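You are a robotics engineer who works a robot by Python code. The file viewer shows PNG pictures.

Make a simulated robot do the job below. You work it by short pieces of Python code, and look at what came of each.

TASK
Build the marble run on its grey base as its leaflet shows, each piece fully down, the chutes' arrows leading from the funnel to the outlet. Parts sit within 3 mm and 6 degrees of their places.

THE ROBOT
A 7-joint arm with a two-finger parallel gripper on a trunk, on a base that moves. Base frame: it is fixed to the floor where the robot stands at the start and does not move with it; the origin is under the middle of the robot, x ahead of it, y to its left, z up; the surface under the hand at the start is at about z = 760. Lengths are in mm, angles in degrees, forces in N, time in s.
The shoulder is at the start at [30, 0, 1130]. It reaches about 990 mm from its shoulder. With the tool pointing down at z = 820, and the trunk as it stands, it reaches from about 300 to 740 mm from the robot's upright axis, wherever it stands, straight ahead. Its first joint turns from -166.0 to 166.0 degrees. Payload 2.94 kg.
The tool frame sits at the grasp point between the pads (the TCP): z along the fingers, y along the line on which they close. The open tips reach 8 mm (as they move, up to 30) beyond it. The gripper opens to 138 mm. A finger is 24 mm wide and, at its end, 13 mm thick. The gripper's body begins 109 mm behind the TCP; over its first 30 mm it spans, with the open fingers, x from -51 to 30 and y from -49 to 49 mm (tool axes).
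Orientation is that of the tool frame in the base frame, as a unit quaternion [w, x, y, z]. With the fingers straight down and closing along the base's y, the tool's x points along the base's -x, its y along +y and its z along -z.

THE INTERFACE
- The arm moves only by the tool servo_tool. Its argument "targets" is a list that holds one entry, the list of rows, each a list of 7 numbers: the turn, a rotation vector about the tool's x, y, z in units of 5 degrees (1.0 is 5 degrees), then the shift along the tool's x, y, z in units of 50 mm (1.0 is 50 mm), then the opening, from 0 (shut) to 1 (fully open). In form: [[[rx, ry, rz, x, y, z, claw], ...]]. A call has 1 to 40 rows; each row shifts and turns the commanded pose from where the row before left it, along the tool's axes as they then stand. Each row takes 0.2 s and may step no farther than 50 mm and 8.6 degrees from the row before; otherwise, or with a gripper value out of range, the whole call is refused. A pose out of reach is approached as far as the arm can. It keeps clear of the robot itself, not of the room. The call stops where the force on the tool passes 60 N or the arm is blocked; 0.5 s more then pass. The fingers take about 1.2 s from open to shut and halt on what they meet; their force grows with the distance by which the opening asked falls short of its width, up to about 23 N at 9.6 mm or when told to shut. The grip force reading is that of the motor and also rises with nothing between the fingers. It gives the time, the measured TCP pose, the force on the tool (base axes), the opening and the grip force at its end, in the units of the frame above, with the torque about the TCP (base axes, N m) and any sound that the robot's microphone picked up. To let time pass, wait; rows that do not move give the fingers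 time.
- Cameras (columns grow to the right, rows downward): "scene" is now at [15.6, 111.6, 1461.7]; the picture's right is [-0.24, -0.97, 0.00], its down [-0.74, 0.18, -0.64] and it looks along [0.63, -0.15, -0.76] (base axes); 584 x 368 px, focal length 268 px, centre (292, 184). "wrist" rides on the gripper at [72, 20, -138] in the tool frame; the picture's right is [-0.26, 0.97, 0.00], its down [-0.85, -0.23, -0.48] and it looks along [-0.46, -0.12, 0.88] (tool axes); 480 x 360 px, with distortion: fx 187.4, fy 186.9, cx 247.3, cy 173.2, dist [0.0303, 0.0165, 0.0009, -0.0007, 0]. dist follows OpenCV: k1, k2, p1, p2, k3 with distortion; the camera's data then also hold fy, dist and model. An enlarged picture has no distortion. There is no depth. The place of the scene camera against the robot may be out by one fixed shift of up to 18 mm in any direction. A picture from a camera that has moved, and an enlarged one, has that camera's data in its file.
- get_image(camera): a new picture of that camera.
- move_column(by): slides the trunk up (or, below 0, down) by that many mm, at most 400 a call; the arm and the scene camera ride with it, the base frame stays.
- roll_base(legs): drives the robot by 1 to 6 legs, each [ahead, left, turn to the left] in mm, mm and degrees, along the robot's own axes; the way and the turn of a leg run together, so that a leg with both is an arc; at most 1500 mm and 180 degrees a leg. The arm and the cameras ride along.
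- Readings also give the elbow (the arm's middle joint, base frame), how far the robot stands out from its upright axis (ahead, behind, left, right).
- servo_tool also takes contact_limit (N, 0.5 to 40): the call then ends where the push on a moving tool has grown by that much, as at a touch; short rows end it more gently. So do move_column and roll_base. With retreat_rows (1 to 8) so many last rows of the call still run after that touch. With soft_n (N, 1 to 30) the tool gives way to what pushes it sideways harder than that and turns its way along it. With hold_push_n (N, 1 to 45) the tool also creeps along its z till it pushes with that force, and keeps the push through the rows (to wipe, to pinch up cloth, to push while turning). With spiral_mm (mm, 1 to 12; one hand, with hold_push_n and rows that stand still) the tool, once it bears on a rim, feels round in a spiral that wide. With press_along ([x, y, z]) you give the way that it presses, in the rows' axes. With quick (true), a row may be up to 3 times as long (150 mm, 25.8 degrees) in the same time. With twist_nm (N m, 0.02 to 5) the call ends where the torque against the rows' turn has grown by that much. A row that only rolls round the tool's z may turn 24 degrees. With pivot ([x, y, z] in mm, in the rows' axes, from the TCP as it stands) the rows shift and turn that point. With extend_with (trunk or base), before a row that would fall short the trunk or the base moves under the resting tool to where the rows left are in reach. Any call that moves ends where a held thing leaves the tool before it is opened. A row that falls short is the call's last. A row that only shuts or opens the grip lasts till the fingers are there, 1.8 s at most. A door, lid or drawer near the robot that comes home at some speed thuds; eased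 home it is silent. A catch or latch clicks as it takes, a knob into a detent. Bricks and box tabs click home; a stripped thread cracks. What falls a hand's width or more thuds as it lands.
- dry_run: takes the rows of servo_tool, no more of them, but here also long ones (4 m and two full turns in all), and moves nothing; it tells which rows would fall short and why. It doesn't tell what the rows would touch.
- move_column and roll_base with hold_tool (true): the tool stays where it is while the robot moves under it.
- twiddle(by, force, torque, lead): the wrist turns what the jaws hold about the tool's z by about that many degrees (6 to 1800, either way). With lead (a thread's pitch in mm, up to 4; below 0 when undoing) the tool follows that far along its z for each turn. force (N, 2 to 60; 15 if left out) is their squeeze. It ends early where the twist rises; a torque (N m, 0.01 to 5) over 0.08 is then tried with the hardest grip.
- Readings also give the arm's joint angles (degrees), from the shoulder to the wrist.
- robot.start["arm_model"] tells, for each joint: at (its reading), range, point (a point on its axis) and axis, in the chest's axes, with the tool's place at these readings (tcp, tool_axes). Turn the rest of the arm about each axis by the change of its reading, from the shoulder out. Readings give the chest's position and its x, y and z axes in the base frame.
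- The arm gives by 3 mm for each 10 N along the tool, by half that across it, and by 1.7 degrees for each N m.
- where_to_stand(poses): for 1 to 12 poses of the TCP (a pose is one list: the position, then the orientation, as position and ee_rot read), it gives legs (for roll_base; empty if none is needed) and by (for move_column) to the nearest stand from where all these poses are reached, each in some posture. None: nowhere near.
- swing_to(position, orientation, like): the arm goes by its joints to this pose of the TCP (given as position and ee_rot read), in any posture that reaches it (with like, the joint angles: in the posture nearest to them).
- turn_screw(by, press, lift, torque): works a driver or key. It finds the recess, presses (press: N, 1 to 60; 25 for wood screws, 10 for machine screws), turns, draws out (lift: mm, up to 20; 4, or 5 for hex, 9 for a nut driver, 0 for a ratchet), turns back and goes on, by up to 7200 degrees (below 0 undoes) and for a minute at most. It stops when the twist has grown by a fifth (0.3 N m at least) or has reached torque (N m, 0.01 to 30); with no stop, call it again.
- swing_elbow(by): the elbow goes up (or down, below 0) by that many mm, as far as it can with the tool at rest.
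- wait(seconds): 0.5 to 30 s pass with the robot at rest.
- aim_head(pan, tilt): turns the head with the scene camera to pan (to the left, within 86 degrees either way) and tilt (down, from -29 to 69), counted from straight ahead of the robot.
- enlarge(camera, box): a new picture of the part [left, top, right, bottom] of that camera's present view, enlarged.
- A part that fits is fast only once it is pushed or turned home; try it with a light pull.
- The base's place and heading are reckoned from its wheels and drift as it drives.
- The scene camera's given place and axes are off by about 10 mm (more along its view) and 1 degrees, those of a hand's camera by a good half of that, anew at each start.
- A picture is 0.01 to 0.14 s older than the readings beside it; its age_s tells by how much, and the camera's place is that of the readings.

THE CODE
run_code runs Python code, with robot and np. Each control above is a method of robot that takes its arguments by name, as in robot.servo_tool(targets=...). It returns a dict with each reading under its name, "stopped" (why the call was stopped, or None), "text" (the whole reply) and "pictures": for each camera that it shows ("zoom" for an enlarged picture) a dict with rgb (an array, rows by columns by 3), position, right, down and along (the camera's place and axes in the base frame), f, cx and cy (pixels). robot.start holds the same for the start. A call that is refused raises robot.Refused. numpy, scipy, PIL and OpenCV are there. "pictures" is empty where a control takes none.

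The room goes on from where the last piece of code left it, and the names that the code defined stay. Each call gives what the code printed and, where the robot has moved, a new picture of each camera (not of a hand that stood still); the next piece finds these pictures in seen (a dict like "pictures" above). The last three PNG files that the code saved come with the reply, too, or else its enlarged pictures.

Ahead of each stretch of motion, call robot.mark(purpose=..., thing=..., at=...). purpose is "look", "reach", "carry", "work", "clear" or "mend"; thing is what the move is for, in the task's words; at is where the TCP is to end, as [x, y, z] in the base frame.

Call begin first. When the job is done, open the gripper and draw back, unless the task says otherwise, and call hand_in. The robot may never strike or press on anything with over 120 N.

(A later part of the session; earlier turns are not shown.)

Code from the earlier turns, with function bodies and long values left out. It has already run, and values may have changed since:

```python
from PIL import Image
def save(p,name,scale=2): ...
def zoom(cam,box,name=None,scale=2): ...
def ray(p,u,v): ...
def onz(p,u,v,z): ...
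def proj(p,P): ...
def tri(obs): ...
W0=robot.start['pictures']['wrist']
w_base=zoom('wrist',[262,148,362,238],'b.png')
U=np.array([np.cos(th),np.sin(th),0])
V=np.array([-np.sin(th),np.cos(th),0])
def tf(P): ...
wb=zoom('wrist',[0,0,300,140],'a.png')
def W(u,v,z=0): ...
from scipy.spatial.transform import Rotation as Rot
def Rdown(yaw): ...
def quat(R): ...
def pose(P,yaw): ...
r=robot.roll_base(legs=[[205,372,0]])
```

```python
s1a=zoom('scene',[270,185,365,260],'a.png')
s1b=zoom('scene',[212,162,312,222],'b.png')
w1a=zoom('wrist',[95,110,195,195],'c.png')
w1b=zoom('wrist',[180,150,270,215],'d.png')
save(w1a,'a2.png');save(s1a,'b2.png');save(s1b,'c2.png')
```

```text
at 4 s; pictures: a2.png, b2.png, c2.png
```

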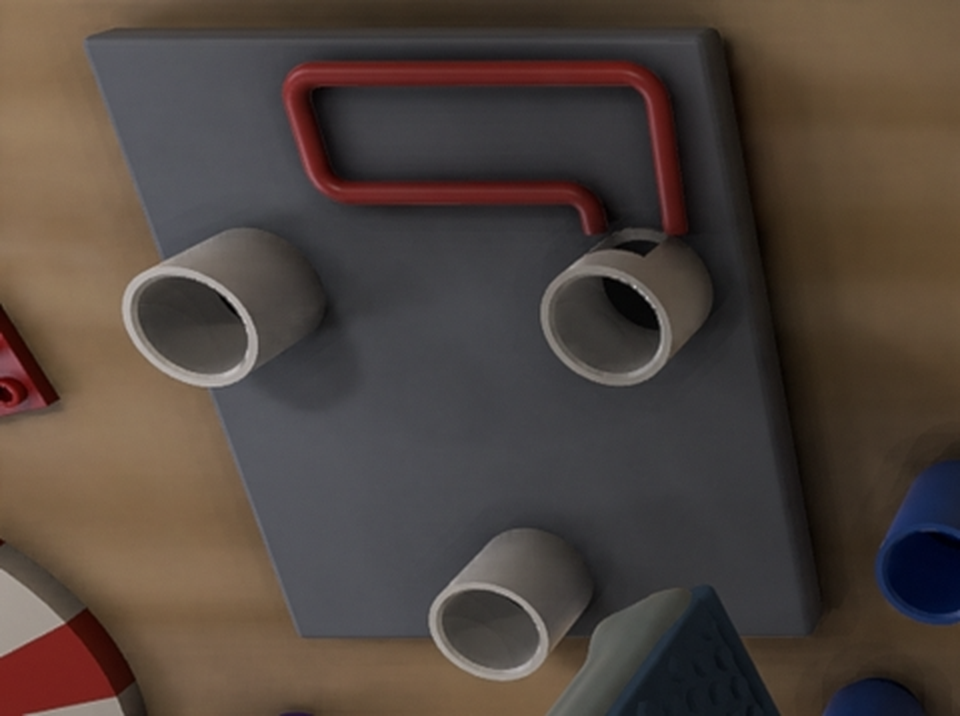

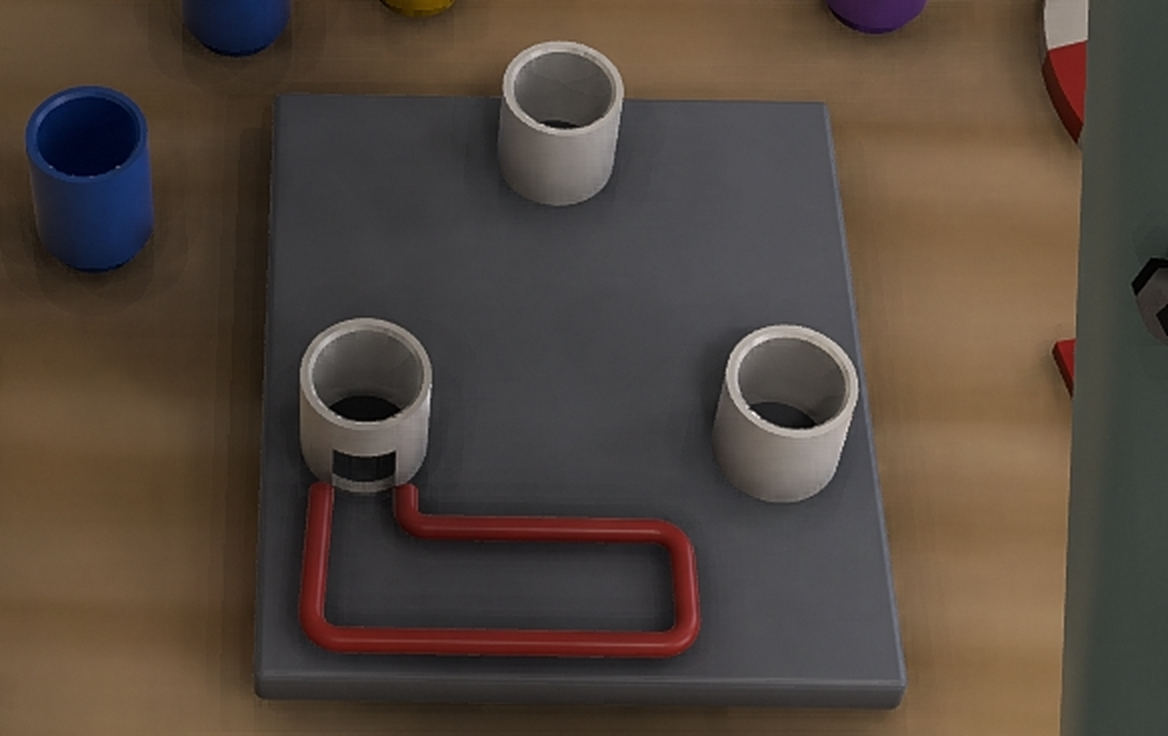

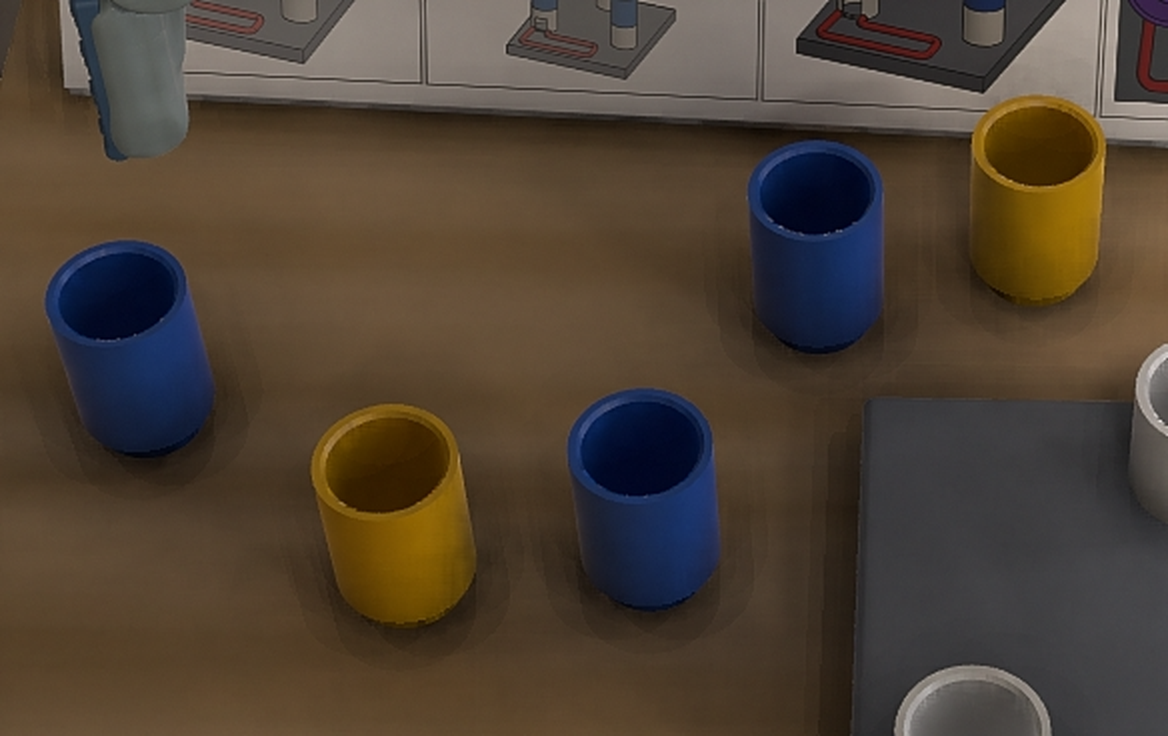

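View /workdir/runs/start0/d.png

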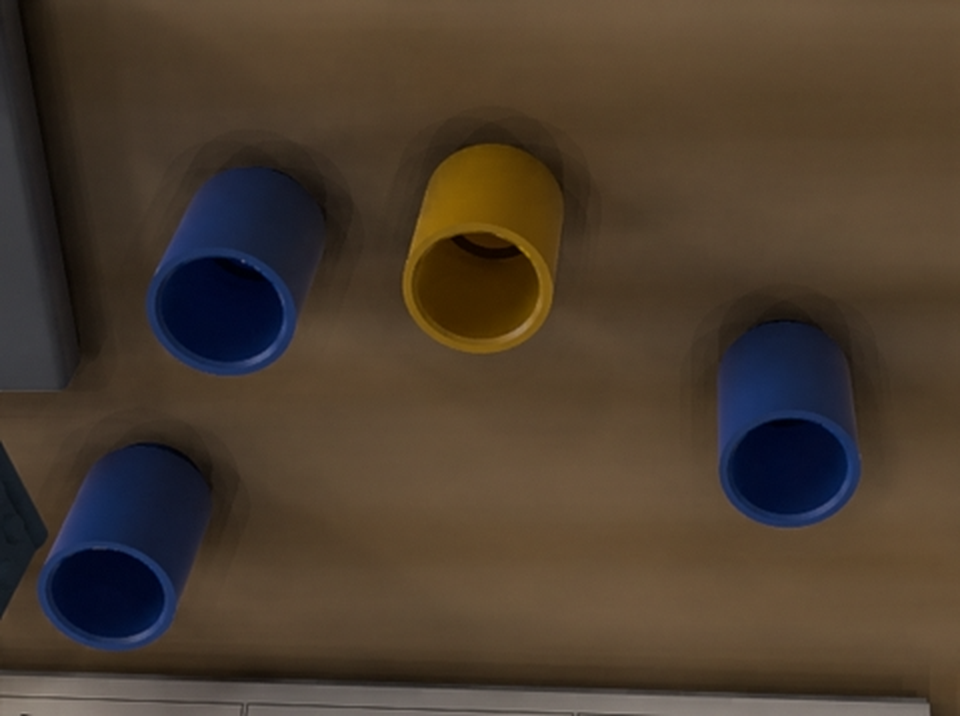

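```python
O={'A':[(w1a,606,324),(s1a,366,375),(w_base,588,280)],
'B':[(w1a,191,325),(s1a,791,379),(w_base,236,283)],
'C':[(w1a,488,631),(s1a,563,88),(w_base,373,520)],
'blue1':[(w1b,108,596),(s1b,815,191),(w_base,614,651)],
'blue2':[(w1b,221,311),(s1b,640,446),(w_base,775,473)],
'blue3':[(w1b,790,469),(s1b,116,291)],
'yel2':[(w1b,478,288),(s1b,386,461)],
'yel1':[(s1b,1038,143),(w_base,455,683)]}
for k,o in O.items():
    oo=[(p,u/2,v/2) for p,u,v in o]
    X,e=tri(oo[:2]); s=f'{k} w1-s1 {X} {np.round(e,1)}'
    if len(oo)>2:
        X2,e2=tri([oo[0],oo[2]]); s+=f' | w1-w0 {X2} {np.round(e2,1)}'
    print(s)
print(onz(w1b,403/2,288/2,820)-onz(w1b,554/2,288/2,820))
print(onz(w1a,542/2,318/2,812)-onz(w1a,670/2,330/2,812))
```

```text
A w1-s1 [600.1 389.8 824.5] [0.3 0.3] | w1-w0 [607.  377.  804.7] [1.9 1.9]
B w1-s1 [573.3 272.3 818.8] [0.9 0.9] | w1-w0 [576.3 261.2 806.1] [1.6 1.6]
C w1-s1 [683.3 307.8 825.7] [1.4 1.4] | w1-w0 [692.8 291.8 804.9] [1.5 1.5]
blue1 w1-s1 [765.2 393.6 835. ] [1.7 1.7] | w1-w0 [786.6 375.1 802.3] [1.6 1.6]
blue2 w1-s1 [692.4 453.2 836.6] [0.1 0.1] | w1-w0 [710.5 437.8 803. ] [1.9 1.9]
blue3 w1-s1 [749.6 573.5 863.7] [0.1 0.1]
yel2 w1-s1 [697.2 514.9 844.1] [0.5 0.5]
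yel1 w1-s1 [821.4 315.8 775.8] [1.1 1.1]
[ -9.1 -34.9   0. ]
[-12.5 -33.7   0. ]
at 4 s; pictures: none, as the robot has not moved
```

```python
from scipy.spatial.transform import Slerp
ST={'last':r,'claw':1.0}
def qR(q): return Rot.from_quat([q[1],q[2],q[3],q[0]]).as_matrix()
def cur():
    r=ST['last']; return np.array(r['position'],float),qR(r['ee_rot'])
def yawof(R): return np.degrees(np.arctan2(-R[1,0],-R[0,0]))
def mkrows(P0,R0,poses):
    rows=[]
    for P,R,c in poses:
        rv=Rot.from_matrix(R0.T@R).as_rotvec(degrees=True)/5
        t=R0.T@(P-P0)/50
        rows.append([*map(float,rv),*map(float,t),float(np.clip(c,0,1))]); P0,R0=P,R
    return rows
def path(P0,R0,c0,wps,R1=None,c1=None,step=38,rstep=6.5,rad=35,rot=(0,1),cl=(0,1)):
    pts=[np.array(P0,float)]+[np.array(w,float) for w in wps]
    dense=[pts[0]]
    for i in range(1,len(pts)-1):
        a,b,c=pts[i-1],pts[i],pts[i+1]
        r1=min(rad,np.linalg.norm(b-a)*0.5);r2=min(rad,np.linalg.norm(c-b)*0.5)
        s=b+(a-b)/np.linalg.norm(a-b)*r1;e=b+(c-b)/np.linalg.norm(c-b)*r2
        for t in np.linspace(0,1,12): dense.append((1-t)**2*s+2*t*(1-t)*b+t*t*e)
    dense.append(pts[-1]);dense=np.array(dense)
    L=np.r_[0,np.cumsum(np.linalg.norm(np.diff(dense,axis=0),axis=1))]
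    if R1 is None:R1=R0
    if c1 is None:c1=c0
    rv=Rot.from_matrix(R0.T@R1).as_rotvec();ang=np.degrees(np.linalg.norm(rv))
    n=int(max(np.ceil(L[-1]/step),np.ceil(ang/(rot[1]-rot[0])/rstep),1))
    w=np.ones(n+2) if n>=3 else np.ones(n+1)
    if n>=3: w[0]=w[-1]=0.35;w[1]=w[-2]=0.75
    if n>=3 and w.sum()<n: w=np.insert(w,2,1)
    s=np.cumsum(w)/w.sum();out=[]
    for x in s:
        P=np.array([np.interp(x*L[-1],L,dense[:,k]) for k in range(3)]) if L[-1]>1e-6 else pts[-1]
        a=np.clip((x-rot[0])/(rot[1]-rot[0]),0,1);b=np.clip((x-cl[0])/(cl[1]-cl[0]),0,1)
        out.append((P,R0@Rot.from_rotvec(rv*a).as_matrix(),c0+(c1-c0)*b))
    return out
def brief(r):
    P=np.array(r['position']);R=qR(r['ee_rot'])
    print('t',r['time_s'],'pos',P,'yaw %.2f'%yawof(R),'tilt',np.round(np.degrees(R[:2,2]),2).tolist(),'F',r['wrist_force'],'M',r['moment'],'open',r['opening'],'grip',r['grip_force'],'stopped',r['stopped'])
    extra=[l for l in r['text'].split('\n') if not any(l.startswith(k) for k in ('time_s','position','ee_rot','wrist_force','moment','opening','grip_force','elbow','trunk','robot x','stands','chest','head pan'))]
    print('  ',' | '.join(extra))
def run(poses,start=None,**kw):
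    P0,R0=start if start is not None else cur()
    rows=mkrows(P0,R0,poses)
    r=robot.servo_tool(targets=[rows],**kw)
    ST['last']=r;ST['claw']=poses[-1][2];ST['cmd']=(poses[-1][0],poses[-1][1]);brief(r);return r
def go(wps,yaw=None,op=None,start=None,dry=False,kw={},**k):
    P0,R0=start if start is not None else cur()
    R1=Rdown(yawof(R0) if yaw is None else yaw)
    ps=path(P0,R0,ST['claw'],wps,R1,None if op is None else op/138.,**k)
    if dry:
        print(len(ps),robot.dry_run(targets=[mkrows(P0,R0,ps)])['text']);return
    return run(ps,(P0,R0),**kw)
VIEWS=[]
robot.mark(purpose='reach',thing='blue tube',at=[762,560,825])
r=go([[715,572,960]],yaw=0,op=70)
```

```text
t 5.8 pos [714.5 571.5 958.4] yaw 0.11 tilt [-0.11, 0.11] F [1.0, -0.1, 0.6] M [0.0, -0.02, 0.01] open 69.5 grip 0.1 stopped None
   joint angles: [-7.4, 33.4, 19.0, 95.4, -12.6, 53.3, 31.3] | joints allow a turn about the tool's z of: [190.0, -240.0]
at 6 s; pictures: scene, wrist
```

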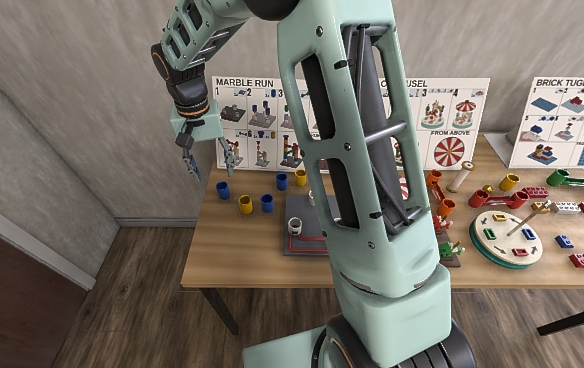

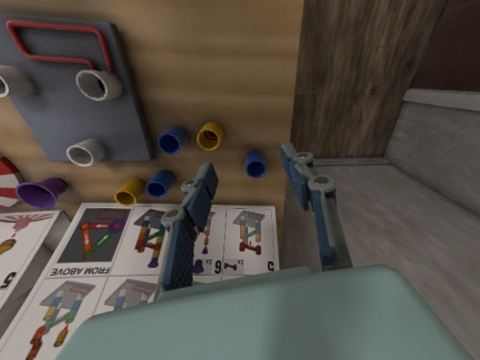

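```python
from scipy import ndimage as ndi
from scipy.optimize import least_squares
from PIL import ImageDraw
ANG=np.linspace(0,2*np.pi,120,endpoint=False)
def circ(C,R,ax=None,ang=ANG):
    if ax is None: e1=np.array([1.,0,0]);e2=np.array([0,1.,0])
    else:
        e1=np.cross([0,1,0],ax);e1/=np.linalg.norm(e1);e2=np.cross(ax,e1)
    return np.asarray(C)+R*(np.outer(np.cos(ang),e1)+np.outer(np.sin(ang),e2))
def grads(p,sig=1.0):
    im=np.sqrt(np.asarray(p['rgb'],float)+4)*16
    gx=np.stack([ndi.gaussian_filter(im[...,c],sig,order=(0,1)) for c in range(3)],-1)
    gy=np.stack([ndi.gaussian_filter(im[...,c],sig,order=(1,0)) for c in range(3)],-1)
    return gx,gy
def samp(G,uv):
    sh=uv.shape[:-1];q=uv.reshape(-1,2)-0.5
    return np.stack([ndi.map_coordinates(G[...,c],[q[:,1],q[:,0]],order=1,cval=0) for c in range(3)],-1).reshape(*sh,3)
def nrm(uv):
    t=np.roll(uv,-1,0)-np.roll(uv,1,0);n=np.stack([t[:,1],-t[:,0]],1);n/=np.linalg.norm(n,axis=1)[:,None]
    if np.mean(np.sum(n*(uv-uv.mean(0)),1))<0:n=-n
    return n
def gn(G,uv,n): return np.linalg.norm(samp(G[0],uv)*n[...,:1]+samp(G[1],uv)*n[...,1:],axis=-1)
def fitrim(p,C,R=18.,search=6,mask=None,rs=(0.94,0.97,1,1.03,1.06),inner=0.82):
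    G=grads(p);C=np.array(C,float)
    uv=proj(p,circ(C,R));n=nrm(uv);c0=proj(p,C)[0];pxmm=np.mean(np.linalg.norm(uv-c0,axis=1))/R
    m=np.ones(len(ANG),bool) if mask is None else mask
    best=(-1,)
    G2=grads(p,max(1.0,0.35*pxmm))
    st=max(1,0.5*pxmm);d=np.arange(-search*pxmm,search*pxmm+.1,st)
    D=np.stack(np.meshgrid(d,d),-1).reshape(-1,1,2)
    for s in rs:
        sc=0
        for k,w in ((1,1.),(inner,0.6)):
            q=proj(p,circ(C,R*s*k))[m][::2]+D
            sc=sc+w*np.sqrt(gn(G2,q,np.broadcast_to(n[m][::2],q.shape))).mean(1)
        i=np.argmax(sc)
        if sc[i]>best[0]:best=(sc[i],s,D[i,0])
    C=onz(p,*(c0+best[2]),C[2]);R=R*best[1]
    for win in (0.9,0.6,0.5):
        uv=proj(p,circ(C,R));n=nrm(uv);w=max(1.6,win*pxmm);t=np.linspace(-w,w,33)
        q=uv[:,None]+n[:,None]*t[None,:,None];g=gn(G,q,np.broadcast_to(n[:,None],q.shape))
        i=g.argmax(1);gm=g.max(1);ok=(i>0)&(i<32)&m&(gm>1.2)
        pts=q[np.arange(len(i)),i][ok];nn=n[ok];wt=np.sqrt(np.minimum(gm[ok],6)/6)
        f=lambda x:wt*np.sum((proj(p,circ([x[0],x[1],C[2]],x[2]))[ok]-pts)*nn,1)
        s=least_squares(f,[C[0],C[1],R],loss='cauchy',f_scale=0.4);C=np.array([s.x[0],s.x[1],C[2]]);R=s.x[2]
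    return dict(C=C,R=R,pts=pts,n=nn,wt=wt,ang=ANG[ok],res=np.median(np.abs(s.fun))/pxmm,p=p,pxmm=pxmm)
def tile(fits,name,size=300,cols=4):
    ims=[]
    for k,f in fits:
        p=f['p'];uv=proj(p,circ(f['C'],f['R']));c=uv.mean(0);h=np.abs(uv-c).max()*1.5
        im=Image.fromarray(np.asarray(p['rgb']).astype(np.uint8)).transform((size,size),Image.EXTENT,(c[0]-h,c[1]-h,c[0]+h,c[1]+h),Image.BICUBIC)
        im=im.point(lambda x:255*(x/255)**0.7)
        d=ImageDraw.Draw(im)
        for q in (uv[::3]-c+h)*size/(2*h): d.ellipse([q[0]-1,q[1]-1,q[0]+1,q[1]+1],fill=(0,255,0))
        d.text((3,3),k,fill=(255,255,255));ims.append(im)
    rows=(len(ims)+cols-1)//cols;out=Image.new('RGB',(size*min(cols,len(ims)),size*rows))
    for i,im in enumerate(ims): out.paste(im,(i%cols*size,i//cols*size))
    out.save(name)
def zoomat(cam,full,P,half=40):
    u,v=proj(full,P)[0];Wd,H=full['rgb'].shape[1],full['rgb'].shape[0];hv=half*H/Wd
    u=np.clip(u,half,Wd-half);v=np.clip(v,hv,H-hv)
    return zoom(cam,[int(round(u-half)),int(round(v-hv)),int(round(u+half)),int(round(v+hv))])
W2=seen['wrist']
px={'A':(92,85),'C':(81,155),'blue1':(155,189),'blue2':(171,143),'yel2':(208,140),'blue3':(255,169),'yel1':(125,198)}
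fits=[];OBS=[]
for k,(u,v) in px.items():
    P=onz(W2,u,v,812 if k in 'ABC' else 820)
    f=fitrim(zoomat('wrist',W2,P),P);fits.append((k,f));OBS.append((k,2,f));print(k,f['C'],round(f['R'],2),round(f['res'],2),len(f['pts']))
for k,o in O.items():
    for p,u,v in o:
        if p is w1a or p is w1b:
            P=onz(p,u/2,v/2,812 if k in 'ABC' else 820);f=fitrim(p,P,search=2);fits.append((k+' v1',f));OBS.append((k,1,f));print(k,1,f['C'],round(f['R'],2),round(f['res'],2),len(f['pts']))
tile(fits,'a.png',size=240,cols=5)
```

```text
A [606.8 383.8 812. ] 18.17 0.04 117
C [690.5 300.7 812. ] 18.22 0.06 119
blue1 [776.1 389.  820. ] 17.67 0.06 115
blue2 [704.8 448.2 820. ] 17.6 0.06 119
yel2 [714. 509. 820.] 17.57 0.05 118
blue3 [782.3 567.7 820. ] 17.45 0.06 117
yel1 [779.1 327.8 820. ] 17.61 0.09 115
A 1 [604.3 382.1 812. ] 18.31 0.12 116
B 1 [574.6 266.8 812. ] 18.35 0.11 118
C 1 [688.7 298.6 812. ] 18.39 0.14 117
blue1 1 [773.4 385.9 820. ] 17.97 0.12 116
blue2 1 [700.6 446.1 820. ] 17.88 0.1 117
blue3 1 [779.4 567.5 820. ] 17.75 0.1 112
yel2 1 [710.1 507.7 820. ] 17.88 0.1 114
at 6 s; pictures: a.png
```

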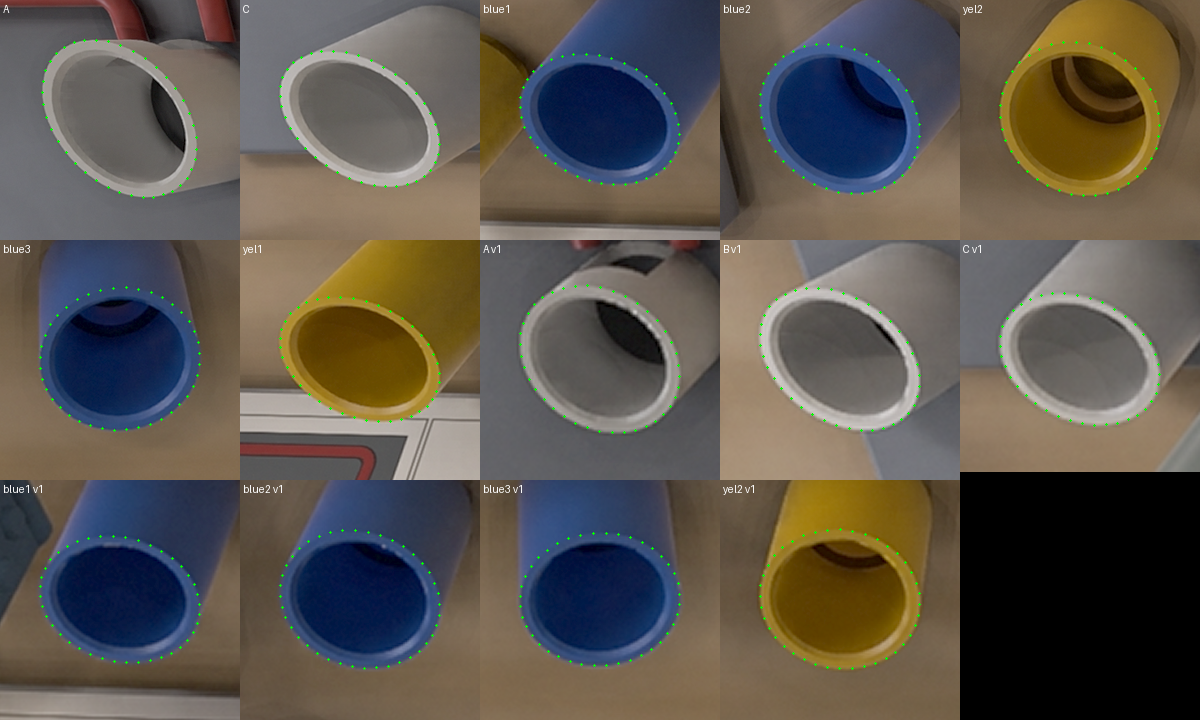

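```python
CAL=np.zeros(6)  # dt (cam axes), drot (deg, cam axes)
def camR(p): 
    M=np.stack([p['right'],p['down'],p['along']],1).astype(float);u,_,vt=np.linalg.svd(M);return u@vt
def corr(p,cal=None,vp=None):
    cal=CAL if cal is None else cal
    Rc=camR(p);pos=np.asarray(p['position'],float)+Rc@cal[:3];R2=Rc@Rot.from_rotvec(np.radians(cal[3:6])).as_matrix()
    if vp is not None:
        pos=pos+vp[:3];R2=Rot.from_rotvec(np.radians(vp[3:])).as_matrix()@R2
    q=dict(p);q.update(position=pos,right=R2[:,0],down=R2[:,1],along=R2[:,2]);q['raw']=p.get('raw',p);return q
def summ(f):
    p=f['p'];c=proj(p,f['C'])[0];dep=(f['C']-np.asarray(p['position']))@np.asarray(p['along'])
    return c,f['R']/dep
def BA(OBS,zkey,cal0=None,extra=None,verbose=True,vs=(0.35,0.1)):
    names=sorted({o[0] for o in OBS});views=sorted({o[1] for o in OBS});zk=sorted({zkey(n) for n in names})
    S=[(names.index(k),views.index(v),f['p'].get('raw',f['p']),*summ(f)) for k,v,f in OBS]
    xy0=np.array([[f['C'][:2] for k,v,f in OBS if k==n][-1] for n in names])
    z0=[[f['C'][2] for k,v,f in OBS if zkey(k)==z][-1] for z in zk]
    x0=np.r_[CAL,18.,xy0.ravel(),z0,np.zeros(6*len(views))]
    def un(x):
        i=7;xy=x[i:i+2*len(names)].reshape(-1,2);i+=2*len(names);z=x[i:i+len(zk)];i+=len(zk)
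        return x[:6],x[6],np.c_[xy,[z[zk.index(zkey(n))] for n in names]],x[i:].reshape(-1,6)
    def f(x):
        cal,R,P,vp=un(x);res=[cal[:3]/4,cal[3:]/0.5,(vp[:,:3]/vs[0]).ravel(),(vp[:,3:]/vs[1]).ravel()]
        for ni,vi,p,c,a in S:
            q=corr(p,cal,vp[vi]);dep=(P[ni]-q['position'])@q['along']
            res.append((proj(q,P[ni])[0]-c)/p['f']*dep/(0.12+dep*0.0006));res.append([(a*dep-R)/(0.05+dep*0.0002)])
        if extra: res.append(extra(cal))
        return np.concatenate(res)
    s=least_squares(f,x0,loss='soft_l1',f_scale=2);cal,R,P,vp=un(s.x)
    sd=np.sqrt(np.diag(np.linalg.inv(s.jac.T@s.jac)))
    if verbose:
        print('cal',np.round(cal,2).tolist(),'sd',np.round(sd[:6],2).tolist(),'R %.2f'%R,'rms %.2f'%np.sqrt(np.mean(s.fun**2)))
        for n,p in zip(names,P):print(' ',n,p)
        print(' views',{v:np.round(a,2).tolist() for v,a in zip(views,vp)})
    return cal,R,dict(zip(names,P))
zkey=lambda n:'sock' if n in ('A','B','C') else 'tube'
cal,RR,POS=BA(OBS,zkey)
print([np.linalg.norm(POS[a]-POS[b]) for a,b in ('AB','BC','CA')])
fz=zoom('wrist',[150,130,370,295],'a.png',scale=2)
fr=zoom('wrist',[265,135,345,205],'b.png',scale=2)
fl=zoom('wrist',[160,155,240,230],'c.png',scale=2)
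```

```text
cal [-0.01, 0.0, 0.0, 0.02, 0.36, 0.19] sd [4.0, 4.0, 4.0, 0.25, 0.26, 0.43] R 18.54 rms 0.22
  A [606.4 381.9 804.8]
  B [576.2 265.8 804.8]
  C [691.8 297.6 804.8]
  blue1 [783.6 380.6 804.1]
  blue2 [708.6 442.8 804.1]
  blue3 [790.9 568.5 804.1]
  yel1 [786.5 316.6 804.1]
  yel2 [718.5 506.6 804.1]
 views {1: [0.01, -0.0, 0.01, -0.0, -0.01, 0.01], 2: [-0.01, 0.0, -0.01, 0.02, 0.0, -0.01]}
[np.float64(119.90554599325642), np.float64(119.86669718426721), np.float64(119.90336670057835)]
at 6 s; pictures: a.png, b.png, c.png
```

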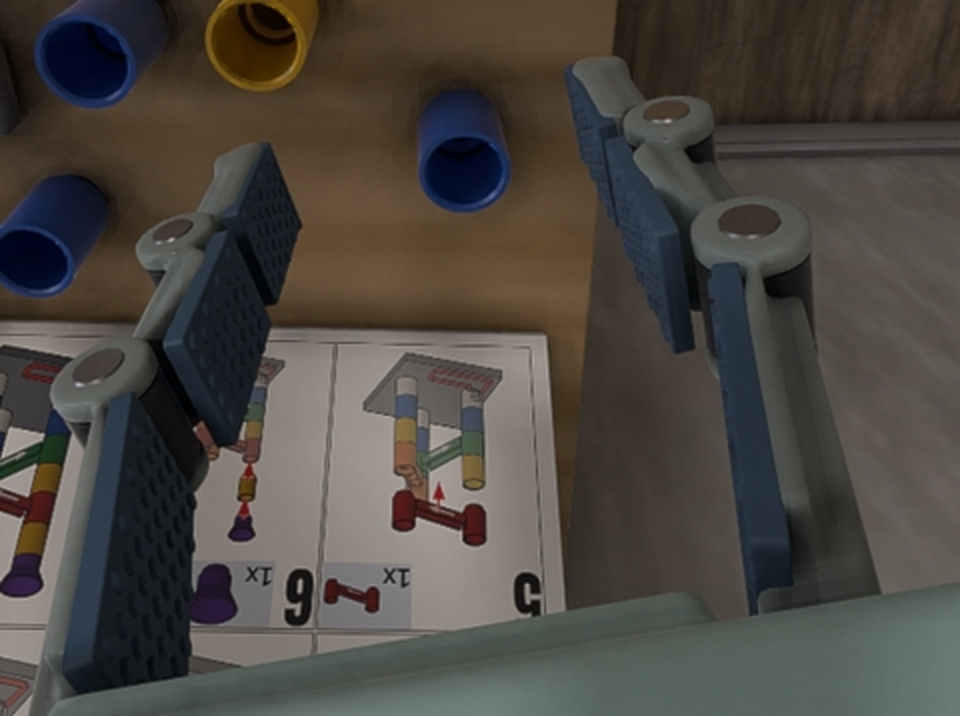

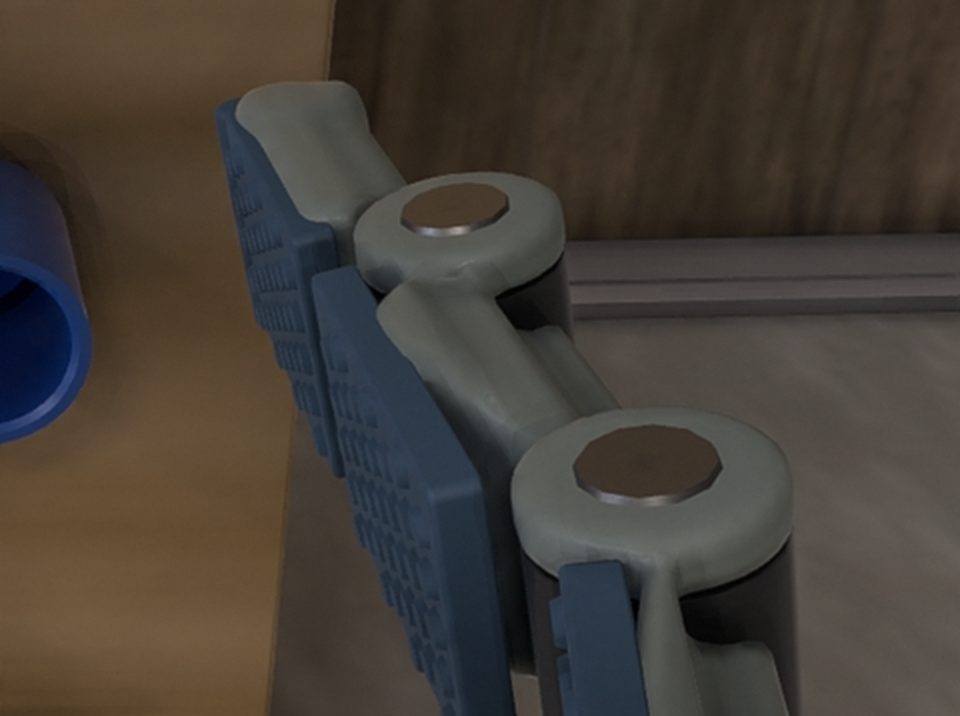

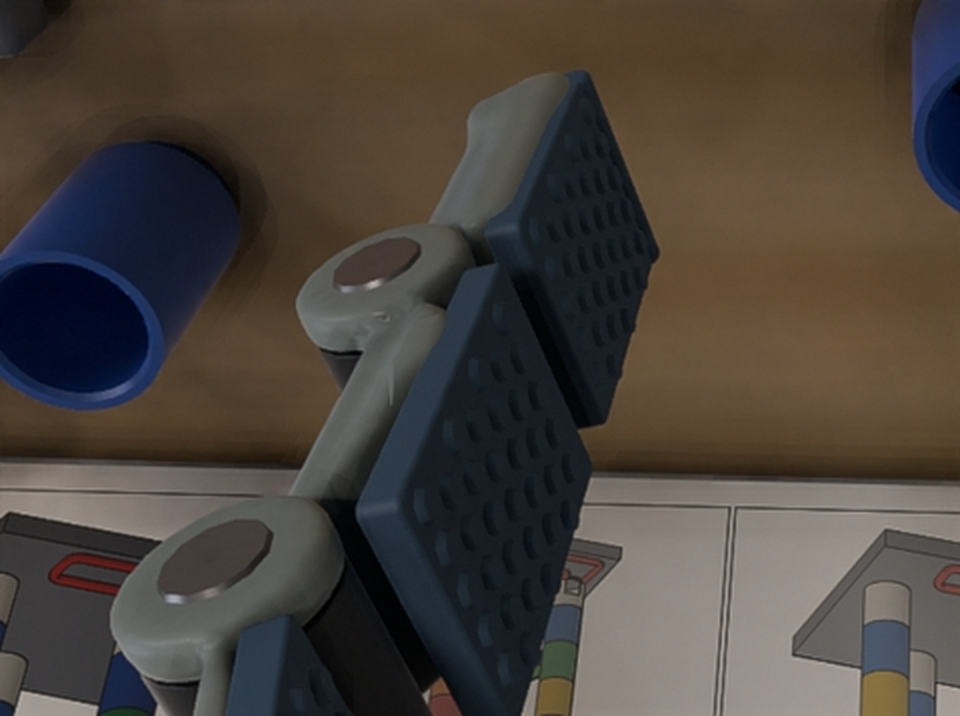

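```python
CAL=cal.copy()
Pt,Rt=cur()
def toolray(p,u,v):
    o,d=ray(corr(p),u,v);Pt,Rt=cur();return Rt.T@(o-Pt),Rt.T@d
for nm,p,pts,y in (('L',fl,[(585,72),(659,255),(500,232),(606,420)],-34.75),('R',fr,[(215,105),(250,312),(298,242),(333,470)],34.75)):
    for u,v in pts:
        o,d=toolray(p,u/2,v/2);print(nm,'on y',o+d*(y-o[1])/d[1],'on x=12',o+d*(12-o[0])/d[0],'on x=-12',o+d*(-12-o[0])/d[0])
print(o)
# knuckle caps: symmetric pair
for a,b in (((376,262),(455,207)),((215,560),(647,463))):
    o,d1=toolray(fl,a[0]/2,a[1]/2);o,d2=toolray(fr,b[0]/2,b[1]/2)
    for x in (12,13,14): print(x,o+d1*(x-o[0])/d1[0],o+d2*(x-o[0])/d2[0])
def overlay(p,curves,name,scale=2,gamma=0.75):
    im=Image.fromarray(np.asarray(p['rgb']).astype(np.uint8));im=im.resize((im.width*scale,im.height*scale),Image.LANCZOS).point(lambda x:255*(x/255)**gamma)
    d=ImageDraw.Draw(im);cols=[(0,255,0),(255,0,255),(0,255,255),(255,255,255),(255,0,0),(255,255,0)]
    for i,c in enumerate(curves):
        for q in proj(p,c)*scale: d.ellipse([q[0]-1,q[1]-1,q[0]+1,q[1]+1],fill=cols[i%6])
    im.save(name)
z=corr(zoomat('wrist',W2,POS['yel1']-[0,0,25],half=36))
overlay(z,[circ(POS['yel1'],18.5)[::2],circ(POS['yel1']-[0,0,50],18.5)[::2],circ(POS['yel1']-[0,0,58],15)[::2]],'a.png')
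z=corr(zoomat('wrist',W2,POS['C']-[0,0,20],half=36))
overlay(z,[circ(POS['C'],18.5)[::2],circ(POS['C']-[0,0,40],18.5)[::2],circ(POS['C'],15)[::2]],'b.png')
```

```text
L on y [  7.2 -34.8  27.6] on x=12 [ 12.  -31.   15.7] on x=-12 [-12.  -50.   75.7]
L on y [-15.7 -34.8  28. ] on x=12 [ 12.  -18.4 -23.8] on x=-12 [-12.  -32.5  21. ]
L on y [ 10.3 -34.8 -10.1] on x=12 [ 12.  -33.3 -13.6] on x=-12 [-12.  -53.3  35.2]
L on y [-13.4 -34.8  -5.2] on x=12 [ 12.  -19.3 -44.3] on x=-12 [-12.  -33.9  -7.4]
R on y [-3.5 34.8 55. ] on x=12 [12.  31.5 16.1] on x=-12 [-12.   36.5  76.3]
R on y [-33.3  34.8  63.4] on x=12 [ 12.   27.8 -22.3] on x=-12 [-12.   31.5  23.1]
R on y [ 3.8 34.8  3.1] on x=12 [ 12.   32.8 -13.5] on x=-12 [-12.   38.5  35.2]
R on y [-21.8  34.8   8.3] on x=12 [ 12.   29.  -43.8] on x=-12 [-12.   33.1  -6.8]
[  74.    18.3 -139.6]
12 [ 12.  -44.2 -13.5] [ 12.   44.  -14.1]
13 [ 13.  -43.2 -15.6] [ 13.   43.6 -16.1]
14 [ 14.  -42.1 -17.6] [ 14.   43.2 -18.1]
12 [ 12. -45. -50.] [ 12.   44.8 -50.1]
13 [ 13.  -43.9 -51.4] [ 13.   44.4 -51.6]
14 [ 14.  -42.9 -52.9] [ 14.  44. -53.]
at 6 s; pictures: a.png, b.png
```

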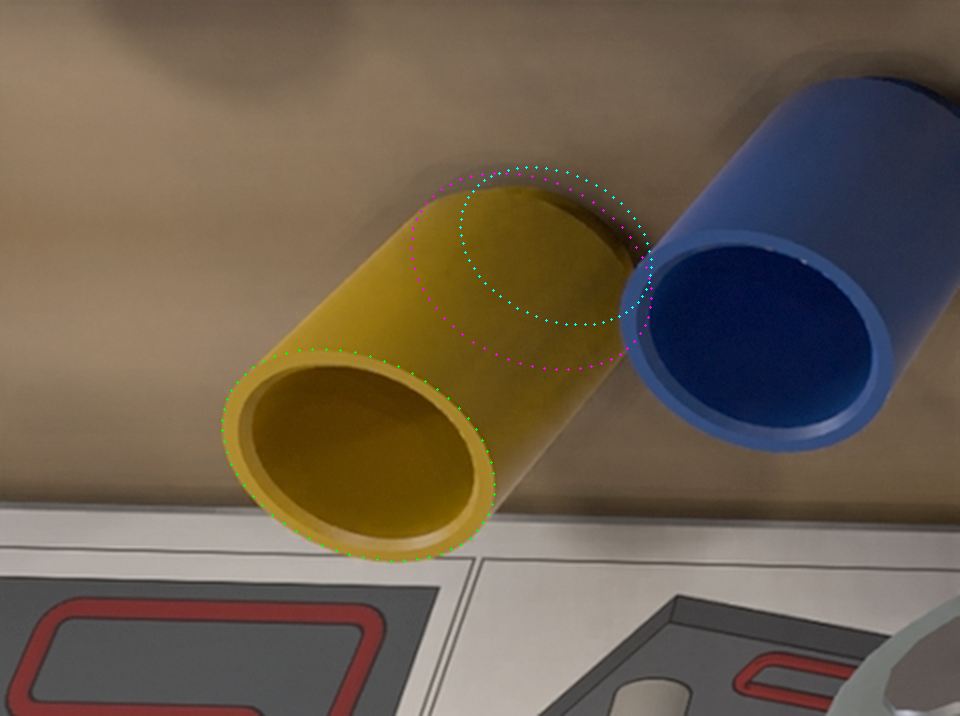

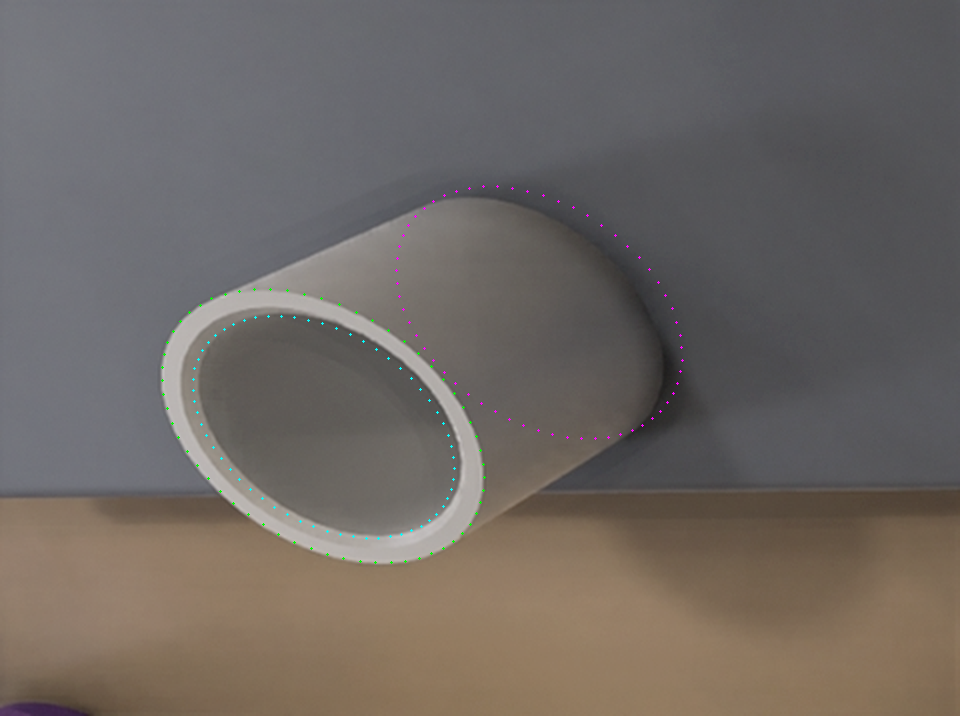

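```python
def camintool(r):
    p=r['pictures']['wrist'];R=qR(r['ee_rot']);return R.T@(p['position']-np.array(r['position'])),np.round(Rot.from_matrix(R.T@camR(p)).as_rotvec(degrees=True),2).tolist()
print(camintool(robot.start),camintool(ST['last']))
r=go([[788,568.5,880],[788,568.5,850]],yaw=0,op=62,rad=30)
print(camintool(r))
def look(names,vid,POSd=None,half=None,search=3,name='a.png',R=18.5,add=True,masks={},rs=(0.97,1,1.03)):
    full=corr(robot.get_image(camera='wrist')['pictures']['wrist']);fits=[]
    for k in names:
        P=(POSd or POS)[k];dep=(P-full['position'])@full['along']
        h=half or max(40,int(187*R*1.8/dep*4/3))
        z=corr(zoomat('wrist',full,P,half=h));f=fitrim(z,P,R=R,search=search,mask=masks.get(k),rs=rs);fits.append((k,f))
        print(k,f['C'],'R %.2f res %.2f n %d'%(f['R'],f['res'],len(f['pts'])),'d',f['C'][:2]-P[:2])
        if add: OBS.append((k,vid,f))
    tile(fits,name);return dict(fits)
F=look(['blue3','yel2','blue2','blue1'],3)
```

```text
Traceback (most recent call last):
  File "code16", line 4, in <module>
    print(camintool(robot.start),camintool(ST['last']))
                                 ~~~~~~~~~^^^^^^^^^^^^
  File "code16", line 3, in camintool
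    p=r['pictures']['wrist'];R=qR(r['ee_rot']);return R.T@(p['position']-np.array(r['position'])),np.round(Rot.from_matrix(R.T@camR(p)).as_rotvec(degrees=True),2).tolist()
      ~~~~~~~~~~~~~^^^^^^^^^
KeyError: 'wrist'
at 6 s; pictures: none, as the robot has not moved
```

```python
def camintool(r,p):
    R=qR(r['ee_rot']);return R.T@(p['position']-np.array(r['position'])),np.round(Rot.from_matrix(R.T@camR(p)).as_rotvec(degrees=True),2).tolist()
g=robot.get_image(camera='wrist');print(g['text'],list(g.keys()))
print(camintool(robot.start,W0),camintool(ST['last'],W2),camintool(ST['last'],g['pictures']['wrist']))
def look(names,vid,POSd=None,half=None,search=3,name='a.png',R=18.5,add=True,masks={},rs=(0.97,1,1.03)):
    raw=robot.get_image(camera='wrist')['pictures']['wrist'];print('cam in tool',camintool(ST['last'],raw))
    full=corr(raw);fits=[];ST['full']=full
    for k in names:
        P=(POSd or POS)[k];dep=(P-full['position'])@full['along']
        h=half or max(40,int(187*R*1.8/dep*4/3))
        z=corr(zoomat('wrist',full,P,half=h));f=fitrim(z,P,R=R,search=search,mask=masks.get(k),rs=rs);fits.append((k,f))
        print(k,f['C'],'R %.2f res %.2f n %d'%(f['R'],f['res'],len(f['pts'])),'d',f['C'][:2]-P[:2])
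        if add: OBS.append((k,vid,f))
    tile(fits,name);return dict(fits)
r=go([[788,568.5,880],[788,568.5,850]],yaw=0,op=62,rad=30)
```

```text
taken ['stopped', 'text', 'taken', 'pictures']
(array([  72.5,   19.4, -140.5]), [-19.96, -25.99, 102.86]) (array([  74. ,   18.3, -139.6]), [-20.0, -25.96, 102.66]) (array([  74. ,   18.3, -139.6]), [-20.0, -25.96, 102.66])
t 7.6 pos [787.8 571.  850.4] yaw 0.11 tilt [-0.34, -0.23] F [0.0, -0.4, 0.3] M [-0.02, 0.03, 0.0] open 61.6 grip 0.1 stopped None
   joint angles: [-9.3, 52.3, 15.0, 80.0, -15.7, 50.1, 29.3] | joints allow a turn about the tool's z of: [190.0, -230.0]
at 8 s; pictures: scene, wrist
```

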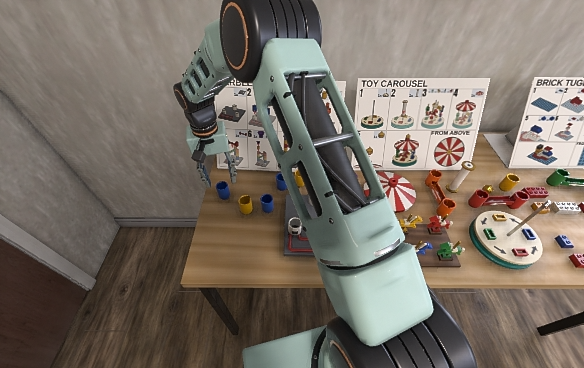

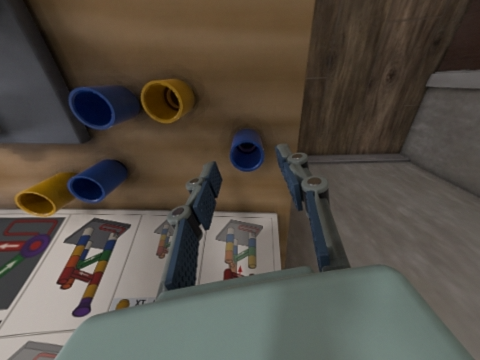

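```python
F=look(['blue3','yel2','blue2','blue1'],3)
cal,RR,POS=BA(OBS,zkey)
```

```text
cam in tool (array([  73. ,   19. , -139.7]), [-19.99, -26.11, 102.74])
blue3 [792.5 569.8 804.1] R 18.51 res 0.03 n 119 d [1.6 1.2]
yel2 [719.9 507.7 804.1] R 18.56 res 0.03 n 118 d [1.4 1.1]
blue2 [710.  443.8 804.1] R 18.56 res 0.03 n 120 d [1.4 1. ]
blue1 [785.2 381.4 804.1] R 18.58 res 0.03 n 118 d [1.5 0.8]
cal [0.04, -0.06, 0.14, -0.12, 0.63, 0.19] sd [4.0, 4.0, 4.0, 0.16, 0.15, 0.35] R 18.58 rms 0.27
  A [608.6 382.7 803.1]
  B [578.4 266.7 803.1]
  C [694.3 298.5 803.1]
  blue1 [786.1 382.  803.3]
  blue2 [710.7 444.2 803.3]
  blue3 [793.2 570.3 803.3]
  yel1 [789.1 318.1 803.3]
  yel2 [720.6 508.  803.3]
 views {1: [-0.03, -0.03, 0.0, -0.02, 0.01, -0.01], 2: [0.14, 0.14, 0.04, 0.06, -0.07, 0.02], 3: [-0.11, -0.11, -0.04, -0.02, 0.04, -0.01]}
at 8 s; pictures: a.png
```

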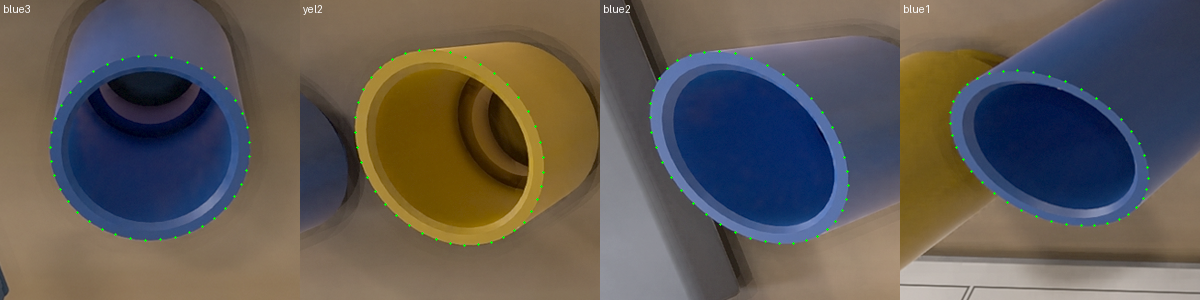

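```python
CAL=cal.copy()
def grasp(P,yaw=None,op=None,shut=0.0,**k):
    P0,R0=cur();R1=Rdown(yawof(R0) if yaw is None else yaw)
    ps=path(P0,R0,ST['claw'],[P],R1,None if op is None else op/138.,step=22,**k)
    ps+= [(ps[-1][0],R1,ps[-1][2]),(ps[-1][0],R1,shut)]
    return run(ps,(P0,R0))
r=grasp([790,570,803],yaw=0)
```

```text
t 9.8 pos [789.  568.5 802.8] yaw -0.34 tilt [0.46, 0.11] F [0.0, -0.1, 0.4] M [0.02, -0.03, -0.03] open 36.9 grip 23.1 stopped None
   mean force: [0.02, -0.14, -0.41] | joint angles: [-9.8, 56.9, 13.7, 79.6, -16.3, 45.0, 29.8] | joints allow a turn about the tool's z of: [180.0, -230.0]
at 10 s; pictures: scene, wrist
```

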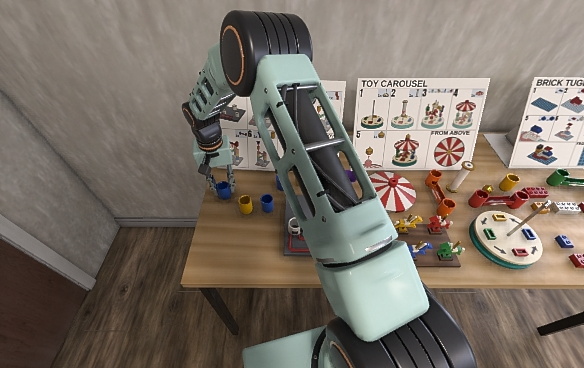

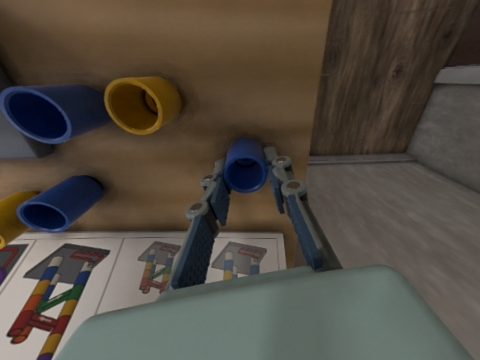

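```python
POS['held']=POS['blue3'].copy()
F=look(['yel2','blue2','blue1'],4)
H=look(['held'],4,add=False,name='b.png')
cal,RR,POS2=BA(OBS,zkey)
z=zoom('wrist',[195,125,305,215],'c.png')
```

```text
cam in tool (array([  71.1,   19.1, -141.3]), [-19.79, -25.87, 102.56])
yel2 [720.5 507.  803.3] R 18.71 res 0.03 n 117 d [-0.1 -1.1]
blue2 [710.8 442.7 803.3] R 18.67 res 0.03 n 117 d [ 0.1 -1.5]
blue1 [786.8 380.2 803.3] R 18.68 res 0.03 n 116 d [ 0.8 -1.8]
cam in tool (array([  71.1,   19.1, -141.3]), [-19.79, -25.87, 102.56])
held [793.3 567.5 803.3] R 18.74 res 0.04 n 118 d [ 0.  -2.8]
cal [-0.17, -0.35, 0.12, -0.18, 0.57, 0.18] sd [4.0, 4.0, 3.99, 0.13, 0.13, 0.32] R 18.54 rms 0.30
  A [608.5 382.5 803.9]
  B [578.3 266.5 803.9]
  C [694.1 298.2 803.9]
  blue1 [785.8 381.6 804.1]
  blue2 [710.5 443.8 804.1]
  blue3 [792.7 569.7 804.1]
  yel1 [788.7 317.8 804.1]
  yel2 [720.2 507.6 804.1]
 views {1: [-0.0, -0.03, -0.03, -0.01, 0.01, 0.01], 2: [0.14, 0.12, 0.08, 0.04, -0.07, 0.03], 3: [-0.15, -0.23, 0.14, -0.07, 0.05, 0.01], 4: [0.02, 0.13, -0.2, 0.06, -0.0, -0.05]}
at 10 s; pictures: a.png, b.png, c.png
```

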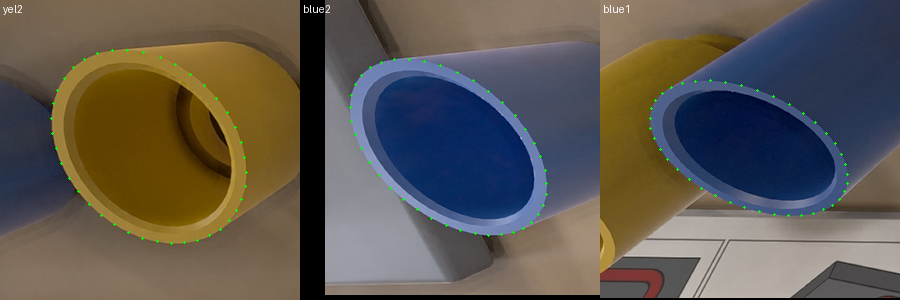

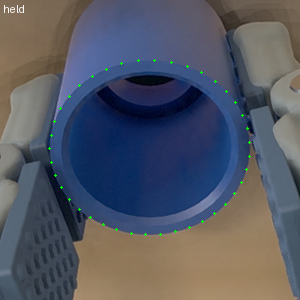

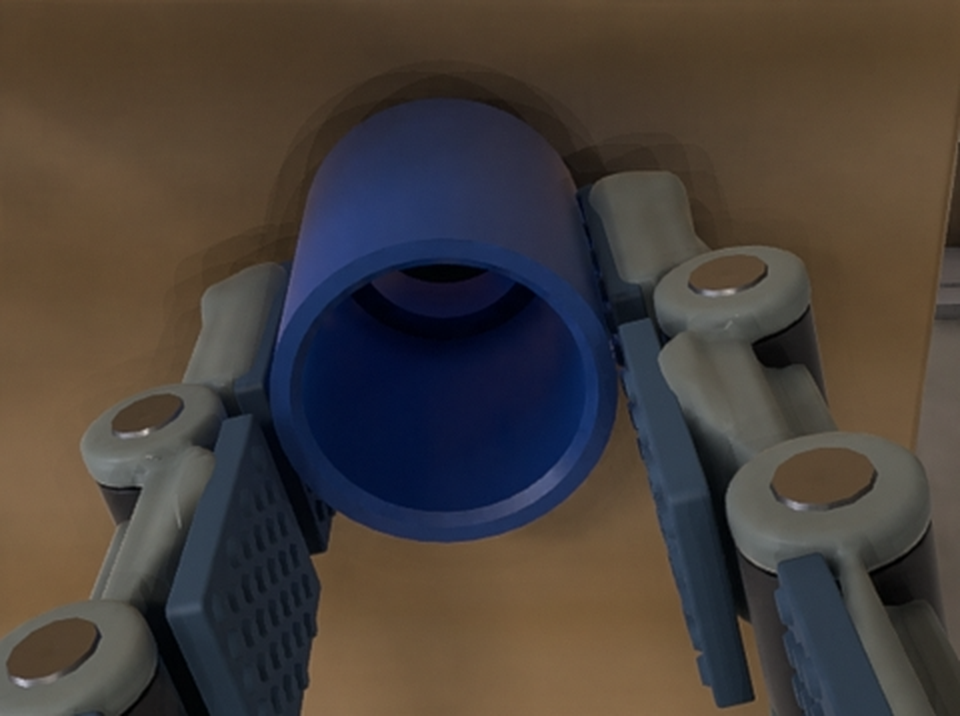

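```python
CAL=cal.copy();POS.update(POS2)
CT=[]  # camera-in-tool samples
CTp=np.array([72.65,18.95,-140.3]);CTR=Rot.from_rotvec([-19.93,-25.98,102.7],degrees=True).as_matrix()
def handpose(raw=None):
    if raw is None: raw=robot.get_image(camera='wrist')['pictures']['wrist']
    raw=raw.get('raw',raw);R=camR(raw)@CTR.T
    return np.asarray(raw['position'])-R@CTp,R
def true3(f,Rtrue=18.54):
    p=corr(f['p'].get('raw',f['p']));c,a=summ(f);o,d=ray(p,*c);dep=Rtrue/a
    return o+d*dep/(d@p['along'])
def intool(P,raw):
    Pt,Rt=handpose(raw);return Rt.T@(P-Pt)
f=H['held'];raw=f['p']['raw'];Pt,Rt=handpose(raw)
rim=intool(true3(f),raw);axis=Rt.T@np.array([0,0,-1.])
print(Pt,yawof(Rt),np.degrees(Rt[:2,2]),rim,axis*100)
HELD=dict(rim=rim,axis=axis)
def tcp_for(target,yaw,gap,L=53):
    R=Rdown(yaw);tip=HELD['rim']+L*HELD['axis'];return target+np.array([0,0,gap])-R@tip
T=tcp_for(POS['A'],0,9);print(T)
robot.mark(purpose='carry',thing='blue tube',at=list(map(float,T-[0,0,17])))
P0,_=cur()
r=go([[P0[0],P0[1],890],[T[0],T[1],890],T],yaw=0,rad=25,start=(Pt,Rt))
```

```text
[790.2 568.7 803.7] -0.19382687668169593 [0.3 0.1] [-2.  -1.2 -1.1] [  0.5  -0.1 100. ]
[606.8 383.8 864.8]
t 12.8 pos [604.8 381.9 864.6] yaw -0.23 tilt [0.11, -0.0] F [-0.5, 0.0, -0.3] M [0.0, 0.0, 0.0] open 36.9 grip 22.8 stopped None
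   joint angles: [12.6, 27.0, 14.6, 128.4, -15.2, 26.1, 14.9] | joints allow a turn about the tool's z of: [230.0, -230.0]
at 13 s; pictures: scene, wrist
```

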